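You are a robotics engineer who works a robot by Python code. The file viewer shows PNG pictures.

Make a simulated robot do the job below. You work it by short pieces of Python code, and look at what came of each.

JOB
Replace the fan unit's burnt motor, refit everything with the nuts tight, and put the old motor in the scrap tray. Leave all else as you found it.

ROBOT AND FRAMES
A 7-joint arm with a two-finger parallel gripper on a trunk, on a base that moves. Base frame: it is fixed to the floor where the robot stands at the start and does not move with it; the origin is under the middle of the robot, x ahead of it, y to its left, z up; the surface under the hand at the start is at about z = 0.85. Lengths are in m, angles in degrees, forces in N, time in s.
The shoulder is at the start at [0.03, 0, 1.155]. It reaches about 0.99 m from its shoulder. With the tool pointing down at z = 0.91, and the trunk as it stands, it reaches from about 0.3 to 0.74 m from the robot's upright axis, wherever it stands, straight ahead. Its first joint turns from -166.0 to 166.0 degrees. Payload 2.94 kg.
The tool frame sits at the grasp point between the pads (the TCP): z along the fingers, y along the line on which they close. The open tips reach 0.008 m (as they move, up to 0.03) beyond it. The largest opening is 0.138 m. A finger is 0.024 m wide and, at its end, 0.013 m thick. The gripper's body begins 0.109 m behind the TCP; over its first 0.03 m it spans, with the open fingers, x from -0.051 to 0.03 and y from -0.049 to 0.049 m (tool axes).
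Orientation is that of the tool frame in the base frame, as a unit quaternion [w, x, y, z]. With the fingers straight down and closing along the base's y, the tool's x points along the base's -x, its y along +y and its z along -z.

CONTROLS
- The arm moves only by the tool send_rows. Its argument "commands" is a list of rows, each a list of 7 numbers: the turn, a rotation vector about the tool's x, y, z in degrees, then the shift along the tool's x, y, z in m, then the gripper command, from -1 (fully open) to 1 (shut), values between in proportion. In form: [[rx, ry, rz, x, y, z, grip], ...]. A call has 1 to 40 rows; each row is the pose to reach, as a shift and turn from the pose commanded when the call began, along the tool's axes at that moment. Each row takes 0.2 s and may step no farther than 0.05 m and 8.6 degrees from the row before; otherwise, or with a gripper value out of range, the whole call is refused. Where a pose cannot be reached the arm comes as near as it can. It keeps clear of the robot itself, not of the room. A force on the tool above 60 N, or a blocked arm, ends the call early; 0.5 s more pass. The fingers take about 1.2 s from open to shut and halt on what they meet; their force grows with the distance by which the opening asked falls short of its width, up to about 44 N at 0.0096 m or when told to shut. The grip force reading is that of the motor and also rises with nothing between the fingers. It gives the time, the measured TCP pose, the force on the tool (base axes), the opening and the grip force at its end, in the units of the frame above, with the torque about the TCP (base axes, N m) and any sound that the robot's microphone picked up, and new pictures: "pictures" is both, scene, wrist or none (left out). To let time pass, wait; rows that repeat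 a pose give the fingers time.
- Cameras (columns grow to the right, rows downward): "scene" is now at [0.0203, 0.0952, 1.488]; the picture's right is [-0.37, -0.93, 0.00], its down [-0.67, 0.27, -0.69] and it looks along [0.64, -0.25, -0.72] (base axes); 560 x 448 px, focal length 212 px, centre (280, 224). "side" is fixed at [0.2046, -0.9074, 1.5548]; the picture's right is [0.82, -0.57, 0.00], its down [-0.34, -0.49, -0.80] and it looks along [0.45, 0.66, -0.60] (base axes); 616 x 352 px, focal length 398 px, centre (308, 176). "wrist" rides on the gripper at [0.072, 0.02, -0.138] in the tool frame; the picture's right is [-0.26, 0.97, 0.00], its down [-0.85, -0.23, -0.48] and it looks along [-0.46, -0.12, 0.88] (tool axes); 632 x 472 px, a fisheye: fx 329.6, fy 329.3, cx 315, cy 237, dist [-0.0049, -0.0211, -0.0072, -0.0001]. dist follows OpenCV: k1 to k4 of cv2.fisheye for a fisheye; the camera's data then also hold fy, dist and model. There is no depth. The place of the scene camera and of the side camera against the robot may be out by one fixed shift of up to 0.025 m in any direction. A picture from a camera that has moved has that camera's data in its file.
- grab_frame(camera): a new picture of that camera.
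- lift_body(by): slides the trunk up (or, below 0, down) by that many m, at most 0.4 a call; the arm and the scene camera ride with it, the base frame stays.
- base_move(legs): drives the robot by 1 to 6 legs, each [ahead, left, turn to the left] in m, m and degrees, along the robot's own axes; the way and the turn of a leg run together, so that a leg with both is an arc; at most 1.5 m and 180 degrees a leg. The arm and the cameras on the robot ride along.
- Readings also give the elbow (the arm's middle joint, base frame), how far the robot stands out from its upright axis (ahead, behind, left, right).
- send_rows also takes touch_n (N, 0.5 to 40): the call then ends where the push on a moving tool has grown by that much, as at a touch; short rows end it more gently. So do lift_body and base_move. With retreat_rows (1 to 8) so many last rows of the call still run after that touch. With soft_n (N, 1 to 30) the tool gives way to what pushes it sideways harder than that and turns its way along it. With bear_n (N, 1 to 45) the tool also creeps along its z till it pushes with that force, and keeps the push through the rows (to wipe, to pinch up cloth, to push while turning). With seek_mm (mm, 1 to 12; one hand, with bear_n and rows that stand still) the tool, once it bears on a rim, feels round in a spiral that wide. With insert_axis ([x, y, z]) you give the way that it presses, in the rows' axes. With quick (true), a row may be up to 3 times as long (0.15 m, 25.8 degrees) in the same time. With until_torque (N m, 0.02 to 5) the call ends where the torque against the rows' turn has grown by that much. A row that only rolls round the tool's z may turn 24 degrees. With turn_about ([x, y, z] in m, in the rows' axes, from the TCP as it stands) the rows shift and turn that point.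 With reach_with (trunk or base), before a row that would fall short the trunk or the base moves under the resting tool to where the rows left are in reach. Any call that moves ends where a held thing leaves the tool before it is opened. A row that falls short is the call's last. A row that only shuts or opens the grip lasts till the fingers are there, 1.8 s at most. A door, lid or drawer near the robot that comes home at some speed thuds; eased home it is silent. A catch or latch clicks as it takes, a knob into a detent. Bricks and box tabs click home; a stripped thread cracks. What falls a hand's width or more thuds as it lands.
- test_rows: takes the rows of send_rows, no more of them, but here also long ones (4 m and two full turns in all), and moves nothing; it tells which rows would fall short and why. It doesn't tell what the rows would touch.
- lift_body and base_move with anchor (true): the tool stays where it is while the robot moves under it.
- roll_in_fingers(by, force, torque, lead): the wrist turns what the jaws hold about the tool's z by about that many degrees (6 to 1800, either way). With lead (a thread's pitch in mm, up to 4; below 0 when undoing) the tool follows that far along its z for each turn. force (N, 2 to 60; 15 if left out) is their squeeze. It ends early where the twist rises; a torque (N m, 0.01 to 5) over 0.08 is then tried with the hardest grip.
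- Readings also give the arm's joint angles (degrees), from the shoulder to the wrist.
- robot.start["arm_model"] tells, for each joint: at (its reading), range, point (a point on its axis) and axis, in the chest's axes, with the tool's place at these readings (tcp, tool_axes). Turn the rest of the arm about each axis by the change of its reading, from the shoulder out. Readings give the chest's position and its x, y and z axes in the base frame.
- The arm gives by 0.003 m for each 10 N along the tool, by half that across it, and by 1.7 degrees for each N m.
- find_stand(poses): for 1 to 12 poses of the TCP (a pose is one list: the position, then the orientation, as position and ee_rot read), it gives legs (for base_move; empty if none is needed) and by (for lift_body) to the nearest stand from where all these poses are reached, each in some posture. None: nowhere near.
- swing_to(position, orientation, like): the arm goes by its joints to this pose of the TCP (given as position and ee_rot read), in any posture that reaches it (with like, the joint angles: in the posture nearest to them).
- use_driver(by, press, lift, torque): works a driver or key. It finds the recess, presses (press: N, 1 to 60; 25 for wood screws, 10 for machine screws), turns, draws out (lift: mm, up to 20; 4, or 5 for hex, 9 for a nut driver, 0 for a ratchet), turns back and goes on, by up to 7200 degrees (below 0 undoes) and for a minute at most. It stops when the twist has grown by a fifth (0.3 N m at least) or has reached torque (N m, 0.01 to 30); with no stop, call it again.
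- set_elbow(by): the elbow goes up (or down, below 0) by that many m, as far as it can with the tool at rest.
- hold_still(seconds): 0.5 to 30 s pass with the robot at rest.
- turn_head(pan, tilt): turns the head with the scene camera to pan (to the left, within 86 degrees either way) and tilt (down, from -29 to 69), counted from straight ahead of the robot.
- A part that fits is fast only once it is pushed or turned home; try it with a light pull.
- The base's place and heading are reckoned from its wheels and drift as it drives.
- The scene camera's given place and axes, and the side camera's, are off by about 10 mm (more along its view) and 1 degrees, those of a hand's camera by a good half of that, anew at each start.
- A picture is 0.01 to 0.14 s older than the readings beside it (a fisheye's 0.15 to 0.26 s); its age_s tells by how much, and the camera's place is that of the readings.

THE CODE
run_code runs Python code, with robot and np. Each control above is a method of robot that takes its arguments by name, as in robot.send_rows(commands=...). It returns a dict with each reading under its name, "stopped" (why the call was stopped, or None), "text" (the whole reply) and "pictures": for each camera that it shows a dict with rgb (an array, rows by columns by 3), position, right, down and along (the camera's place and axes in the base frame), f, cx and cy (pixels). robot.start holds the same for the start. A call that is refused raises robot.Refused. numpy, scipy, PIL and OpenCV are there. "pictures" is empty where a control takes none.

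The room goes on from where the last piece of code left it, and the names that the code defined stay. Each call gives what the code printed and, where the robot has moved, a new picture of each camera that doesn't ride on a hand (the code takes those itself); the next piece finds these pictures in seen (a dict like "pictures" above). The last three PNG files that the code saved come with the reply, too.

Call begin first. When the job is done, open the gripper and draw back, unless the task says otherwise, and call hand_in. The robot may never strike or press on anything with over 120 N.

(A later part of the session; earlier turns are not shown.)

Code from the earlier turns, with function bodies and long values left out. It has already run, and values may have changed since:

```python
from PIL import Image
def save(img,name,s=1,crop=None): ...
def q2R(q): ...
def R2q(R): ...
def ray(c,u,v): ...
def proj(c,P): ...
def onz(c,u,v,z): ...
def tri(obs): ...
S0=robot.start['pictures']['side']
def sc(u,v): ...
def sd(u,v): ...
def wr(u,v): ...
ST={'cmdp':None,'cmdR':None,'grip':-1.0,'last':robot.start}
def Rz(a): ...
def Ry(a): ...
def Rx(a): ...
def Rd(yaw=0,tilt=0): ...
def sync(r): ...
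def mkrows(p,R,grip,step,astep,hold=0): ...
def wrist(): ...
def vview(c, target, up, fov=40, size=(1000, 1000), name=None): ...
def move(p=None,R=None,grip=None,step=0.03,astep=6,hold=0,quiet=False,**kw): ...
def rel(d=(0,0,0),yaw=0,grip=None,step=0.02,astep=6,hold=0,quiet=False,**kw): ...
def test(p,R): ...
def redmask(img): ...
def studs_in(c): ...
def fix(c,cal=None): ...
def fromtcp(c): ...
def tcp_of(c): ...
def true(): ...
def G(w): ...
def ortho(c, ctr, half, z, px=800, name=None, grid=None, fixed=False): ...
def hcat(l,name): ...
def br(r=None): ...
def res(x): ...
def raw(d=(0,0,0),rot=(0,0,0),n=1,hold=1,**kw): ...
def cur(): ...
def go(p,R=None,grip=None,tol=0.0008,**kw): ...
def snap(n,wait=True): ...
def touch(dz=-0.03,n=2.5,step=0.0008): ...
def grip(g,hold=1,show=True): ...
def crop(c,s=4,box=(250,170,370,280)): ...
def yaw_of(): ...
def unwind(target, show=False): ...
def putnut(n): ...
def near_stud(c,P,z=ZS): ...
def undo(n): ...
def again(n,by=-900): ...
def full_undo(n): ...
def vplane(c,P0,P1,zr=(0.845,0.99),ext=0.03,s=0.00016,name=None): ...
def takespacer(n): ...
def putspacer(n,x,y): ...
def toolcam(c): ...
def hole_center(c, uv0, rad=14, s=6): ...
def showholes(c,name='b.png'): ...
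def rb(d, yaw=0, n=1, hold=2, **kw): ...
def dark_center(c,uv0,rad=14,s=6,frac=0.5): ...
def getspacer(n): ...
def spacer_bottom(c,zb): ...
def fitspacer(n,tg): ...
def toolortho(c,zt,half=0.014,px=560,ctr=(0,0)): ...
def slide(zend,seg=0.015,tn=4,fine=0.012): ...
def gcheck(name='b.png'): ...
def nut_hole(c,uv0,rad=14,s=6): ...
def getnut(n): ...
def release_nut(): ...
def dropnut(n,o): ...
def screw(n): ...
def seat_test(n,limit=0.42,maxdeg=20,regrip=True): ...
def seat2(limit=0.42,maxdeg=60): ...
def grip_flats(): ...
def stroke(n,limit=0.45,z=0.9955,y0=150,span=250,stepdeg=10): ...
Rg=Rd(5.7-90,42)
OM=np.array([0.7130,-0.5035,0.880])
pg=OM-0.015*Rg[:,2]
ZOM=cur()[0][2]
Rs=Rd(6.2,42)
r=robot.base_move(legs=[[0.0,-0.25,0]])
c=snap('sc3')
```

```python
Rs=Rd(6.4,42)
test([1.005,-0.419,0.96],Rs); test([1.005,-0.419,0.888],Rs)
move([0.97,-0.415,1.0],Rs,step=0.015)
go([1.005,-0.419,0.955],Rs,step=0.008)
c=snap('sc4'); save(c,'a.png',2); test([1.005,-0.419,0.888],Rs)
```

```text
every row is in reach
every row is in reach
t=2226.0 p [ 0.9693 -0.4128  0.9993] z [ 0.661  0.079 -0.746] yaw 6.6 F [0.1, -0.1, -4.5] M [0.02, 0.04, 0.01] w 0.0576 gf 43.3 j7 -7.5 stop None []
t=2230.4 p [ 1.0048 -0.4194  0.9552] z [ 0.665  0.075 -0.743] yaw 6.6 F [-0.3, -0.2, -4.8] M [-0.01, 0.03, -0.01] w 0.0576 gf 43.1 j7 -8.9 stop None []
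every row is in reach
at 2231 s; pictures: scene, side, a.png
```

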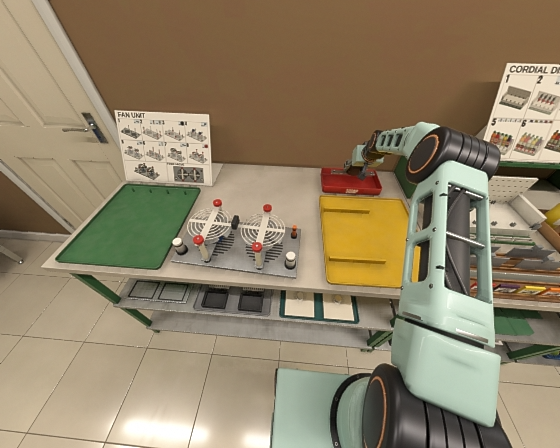

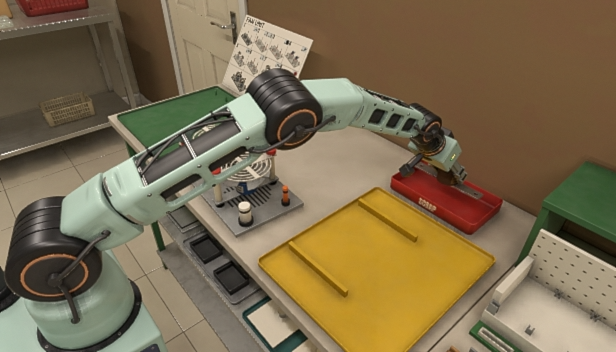

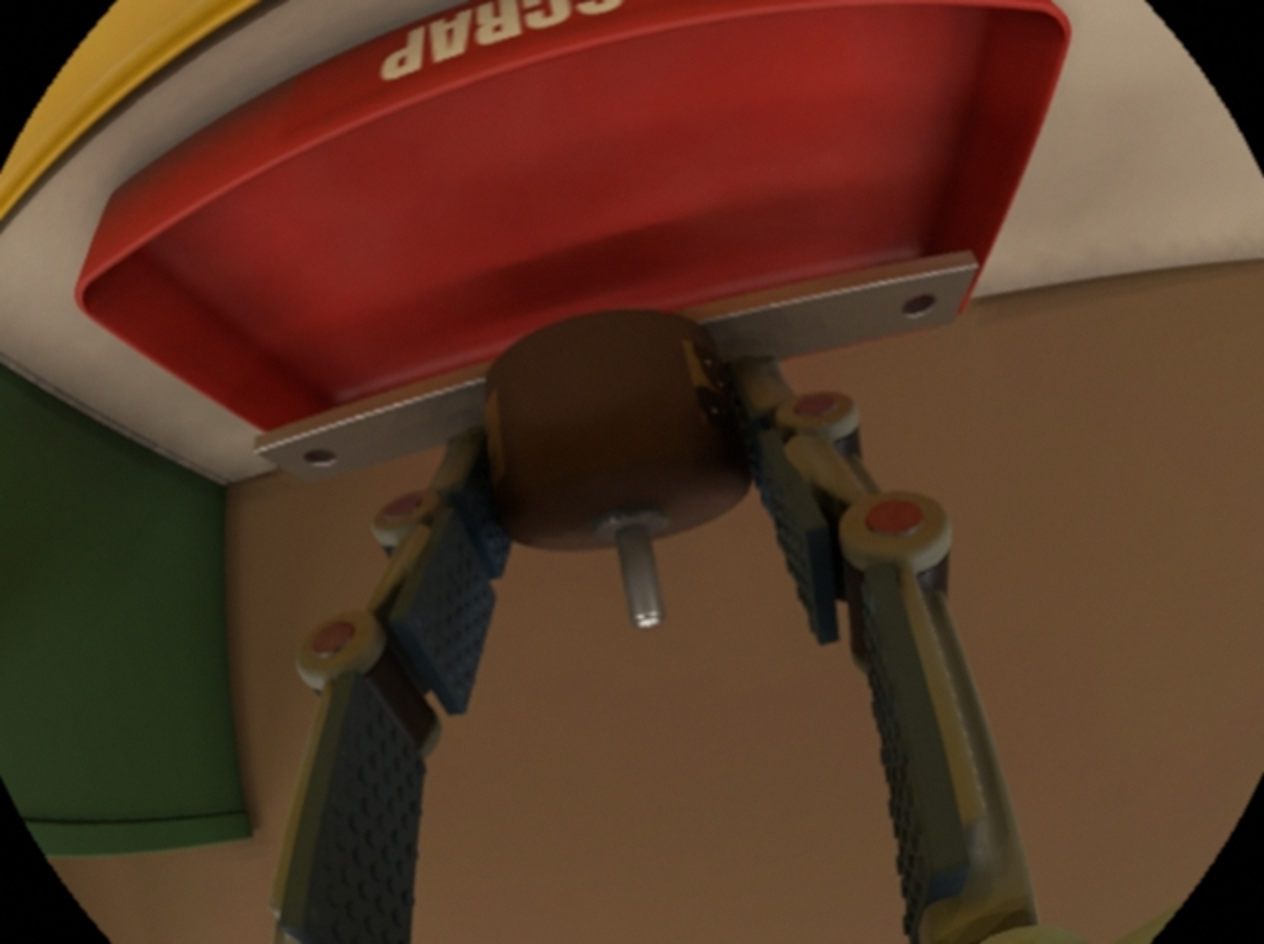

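```python
r=rb((0,0,-0.048),n=24,hold=2,touch_n=4); br(r)
if not r['stopped']:
    r=rb((0,0,-0.022),n=28,hold=2,touch_n=4); br(r)
c=snap('sc5'); br(); print(ZOM); save(c,'a.png',2)
```

```text
t=2236.2 p [ 1.0052 -0.4174  0.9086] z [ 0.665  0.075 -0.743] yaw 6.6 F [0.02, 0.07, -4.82] M [0.0, 0.08, 0.0] w 0.0576 gf 42.6 j7 -9.3 stop None []
t=2241.5 p [ 1.0052 -0.4171  0.8924] z [ 0.665  0.076 -0.743] yaw 6.5 F [-0.7, -1.1, -1.0] M [0.0, -0.01, 0.01] w 0.0576 gf 42.9 j7 -9.5 stop stopped in row 24: the force on the tool changed by as much as was asked; the commanded pose now lies on the row's line, as far along as the tool got []
t=2242.0 p [ 1.0052 -0.4171  0.8924] z [ 0.663  0.075 -0.744] yaw 6.5 F [0.25, -0.62, -2.11] M [-0.01, -0.01, -0.03] w 0.0576 gf 42.7 j7 -9.5 stop None []
0.8927388829891099
at 2242 s; pictures: scene, side, a.png
```

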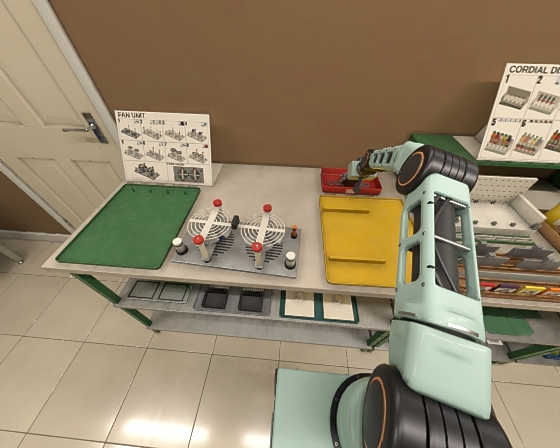

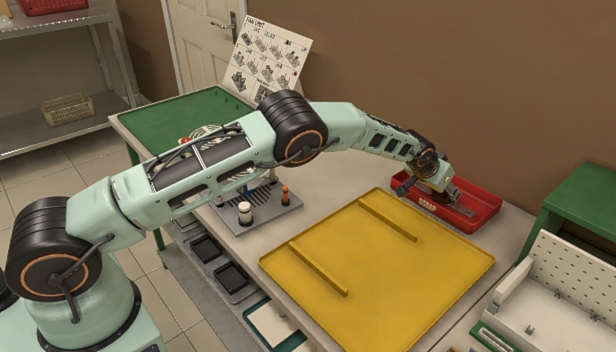

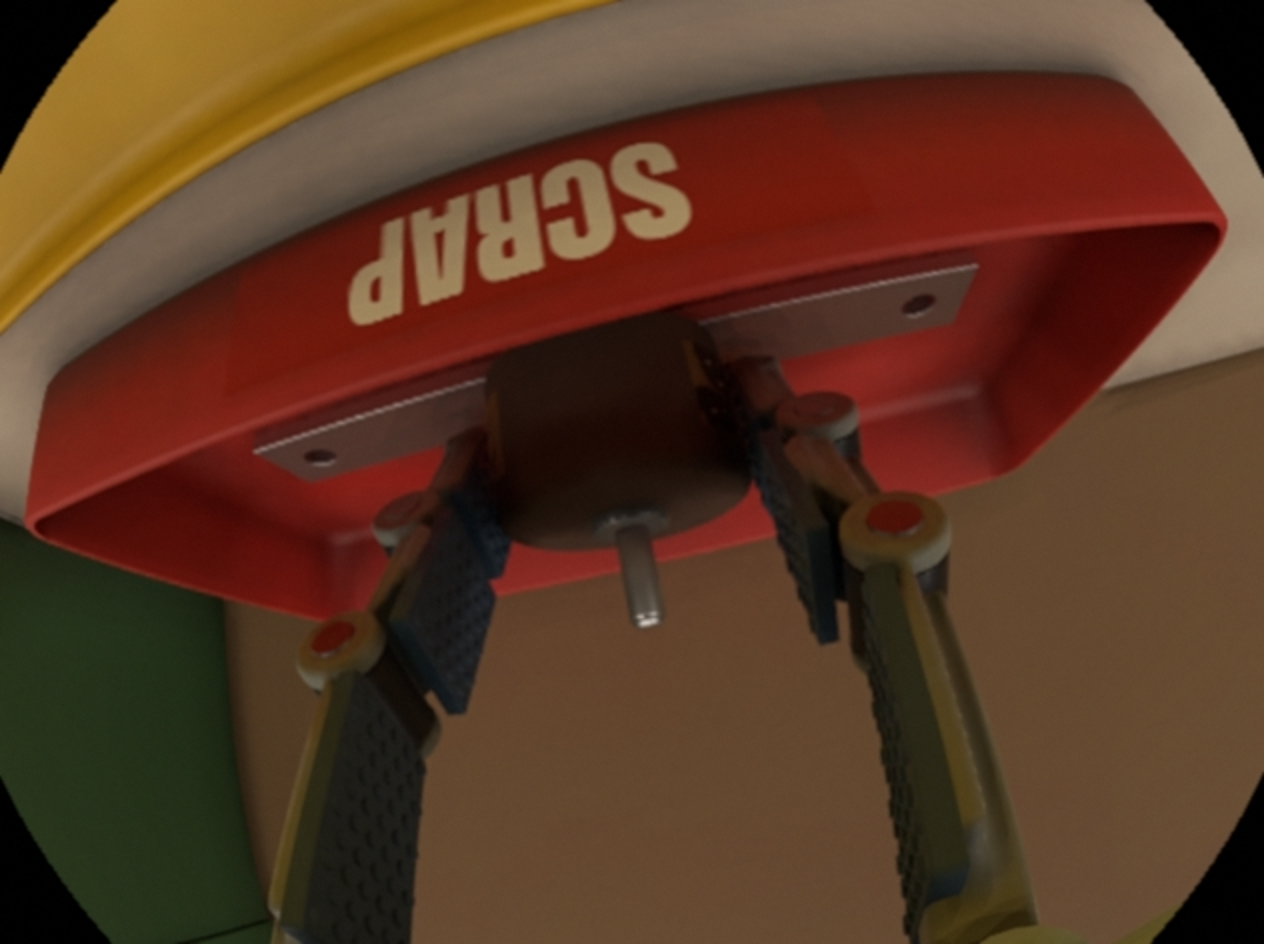

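```python
grip(G(0.062),show=False); grip(G(0.08))
rb((0,0,0.09),n=10)
move([0.88,-0.41,1.08],Rd(6,30),grip=-1,step=0.02)
c=snap('fin2'); save(c,'a.png',1.5)
move([0.62,-0.28,1.12],Rd(30,10),quiet=True)
move([0.57,-0.16,1.08],Rd(100,22)); c=snap('fin3')
vview(fix(c),[0.575,-0.02,0.92],[0,0,1],75,(1300,900),'b.png')
move([0.55,-0.30,1.15],Rd(20,0))
ST['last']=robot.hold_still(seconds=2)
s2=robot.grab_frame(camera='side')['pictures']['side']
Image.fromarray(np.concatenate([S0['rgb'],s2['rgb']],0)).resize((1232,1408),Image.BICUBIC).save('c.png')
```

```text
t=2245.0 p [ 1.0043 -0.418   0.8913] z [ 0.662  0.075 -0.745] yaw 6.5 F [-0.13, 0.16, -0.04] M [-0.03, 0.02, 0.0] w 0.0798 gf 0.1 j7 -9.6 stop None []
t=2249.6 p [ 0.8803 -0.4069  1.0792] z [ 0.501  0.053 -0.864] yaw 5.8 F [0.9, 0.2, 0.3] M [0.01, -0.01, 0.0] w 0.1378 gf 0.1 j7 -4.8 stop None []
t=2255.4 p [ 0.5691 -0.1587  1.077 ] z [-0.069  0.363 -0.929] yaw 100.1 F [-0.9, 0.6, -0.1] M [-0.02, -0.04, 0.0] w 0.1378 gf 0.0 j7 -83.6 stop None []
t=2259.2 p [ 0.5496 -0.3003  1.1503] z [-0.001  0.004 -1.   ] yaw 20.0 F [0.2, 0.7, 0.5] M [0.0, 0.02, 0.0] w 0.1378 gf 0.0 j7 -5.4 stop None []
at 2261 s; pictures: scene, side, a.png, b.png, c.png
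```

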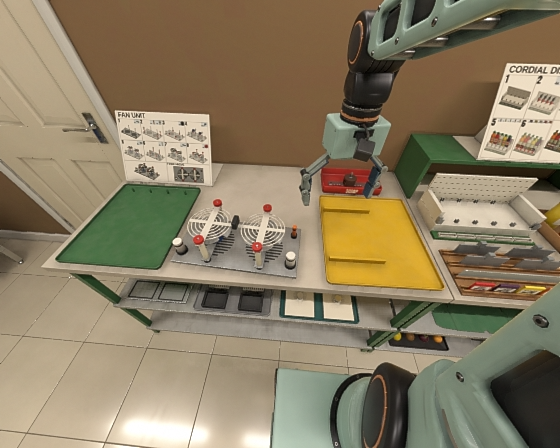

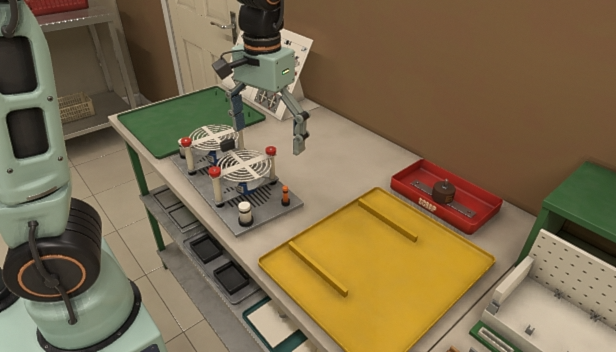

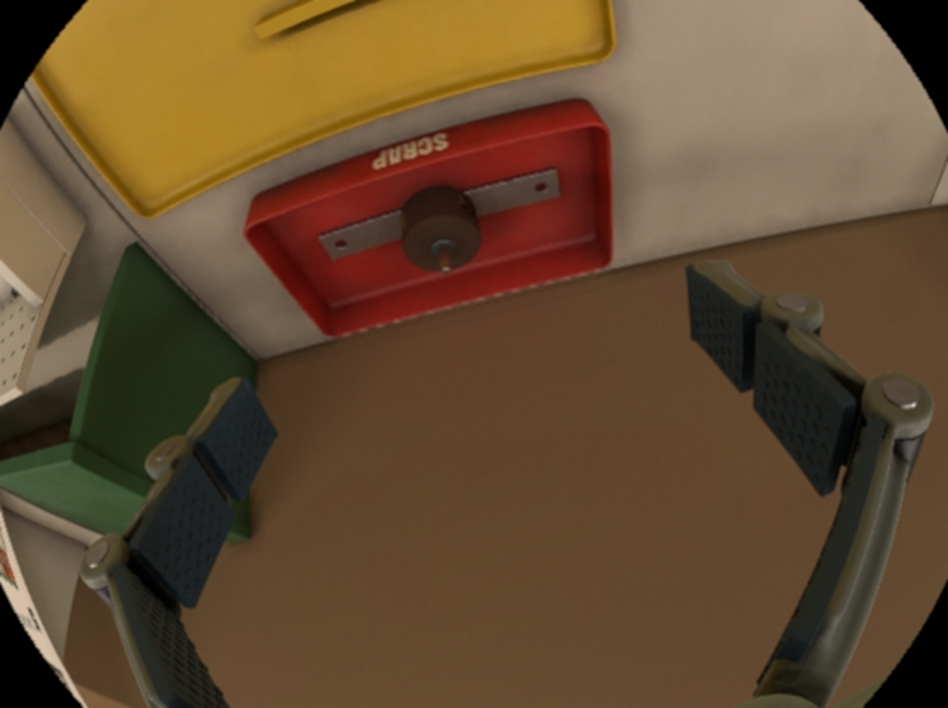

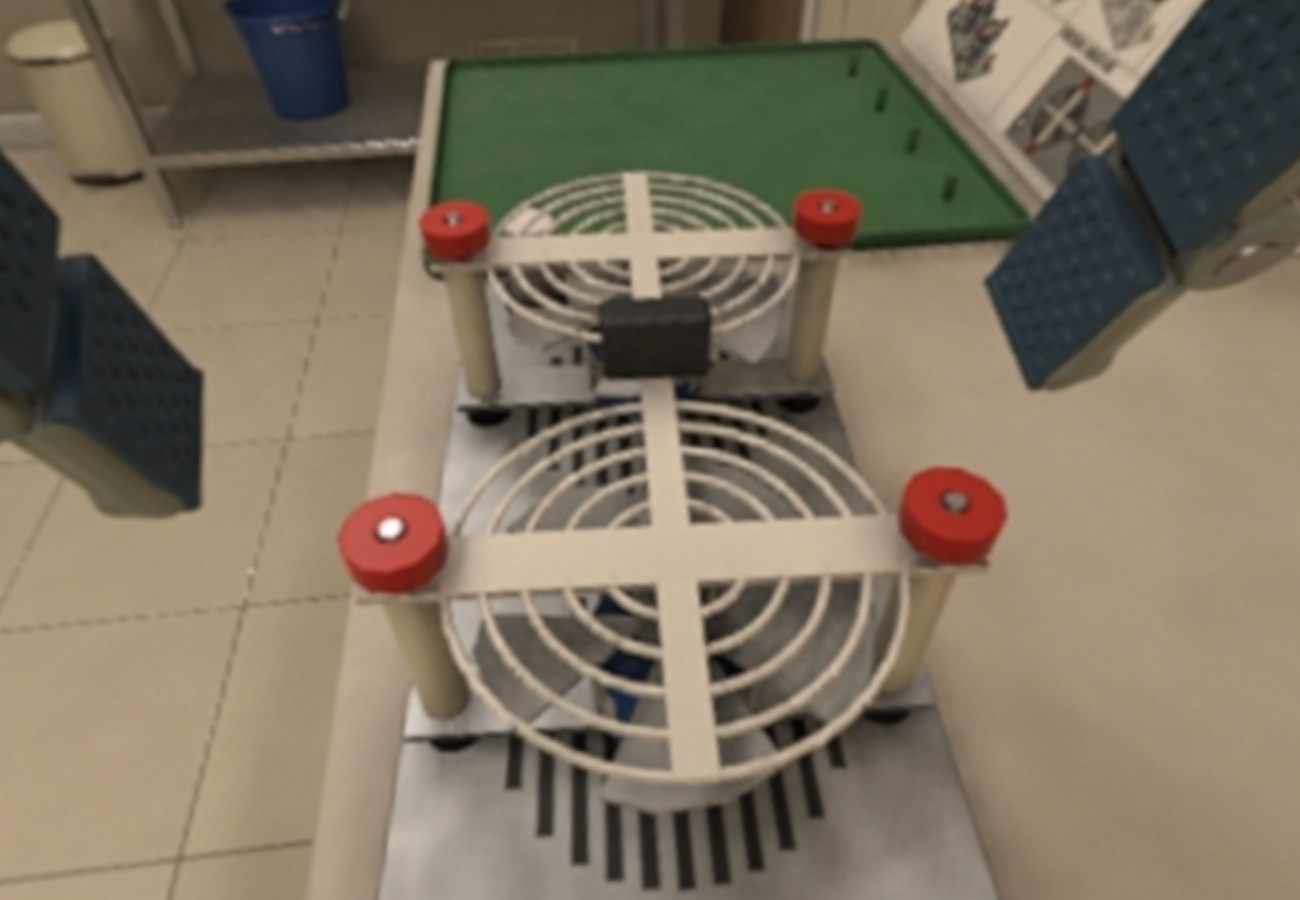

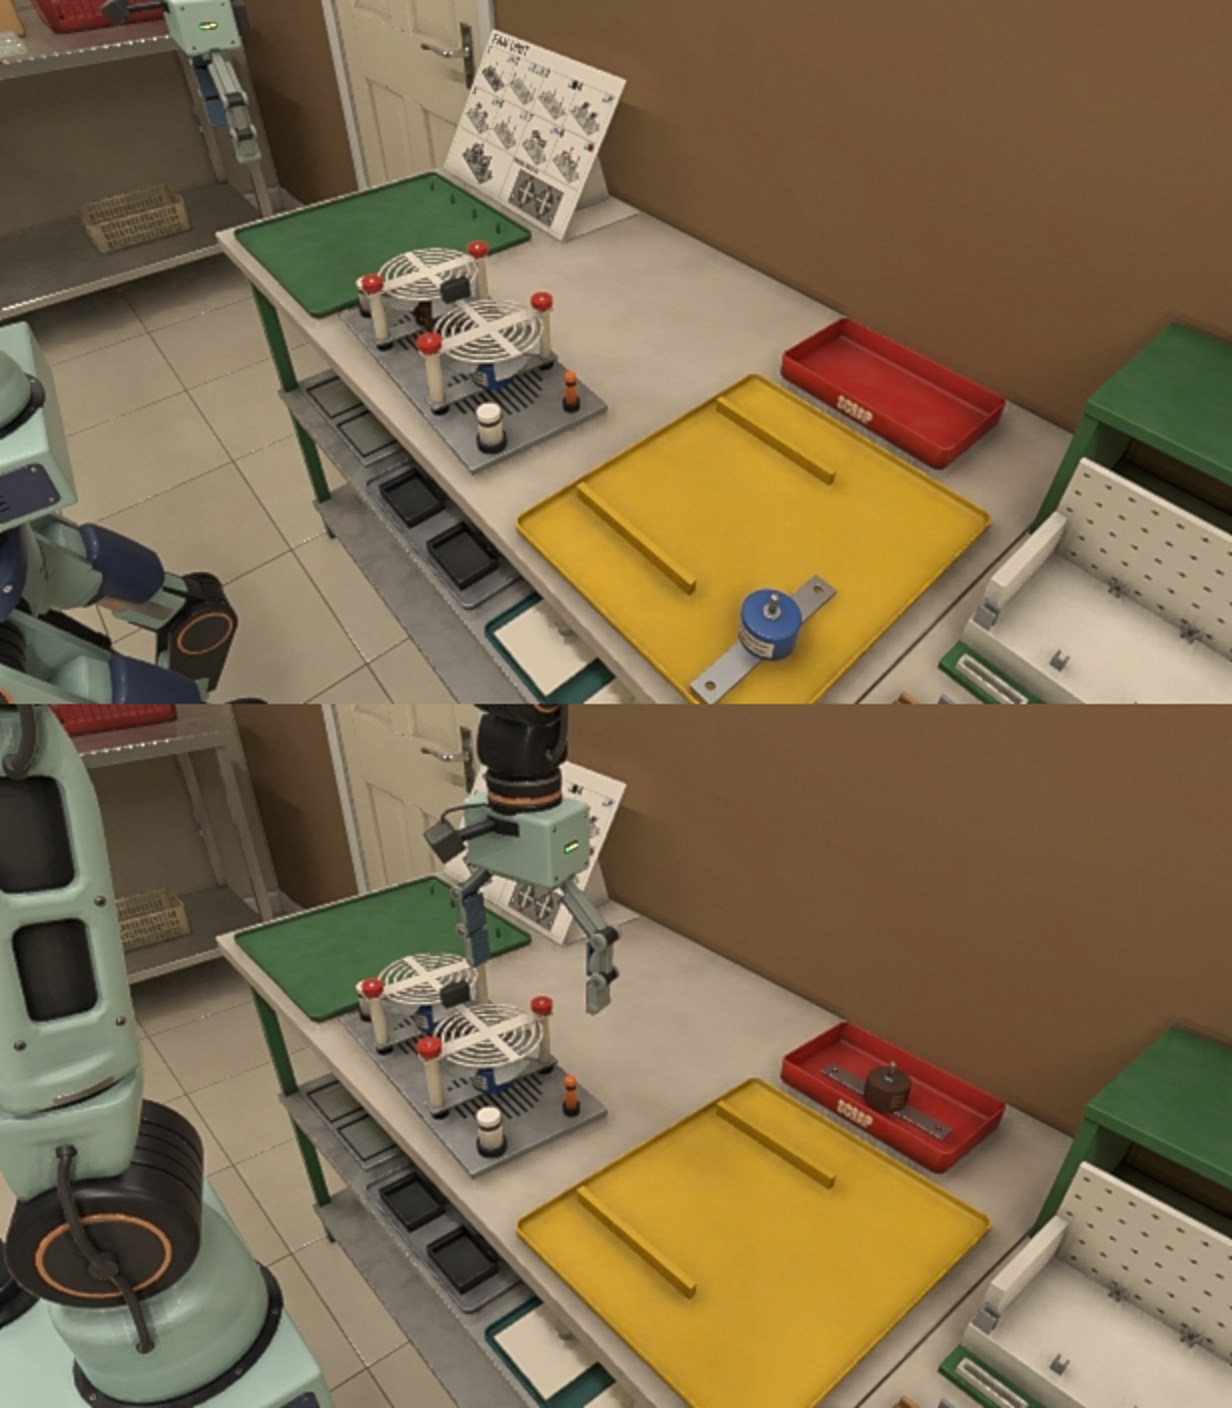

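Request:
hand_in()

```text
Handed in.
```

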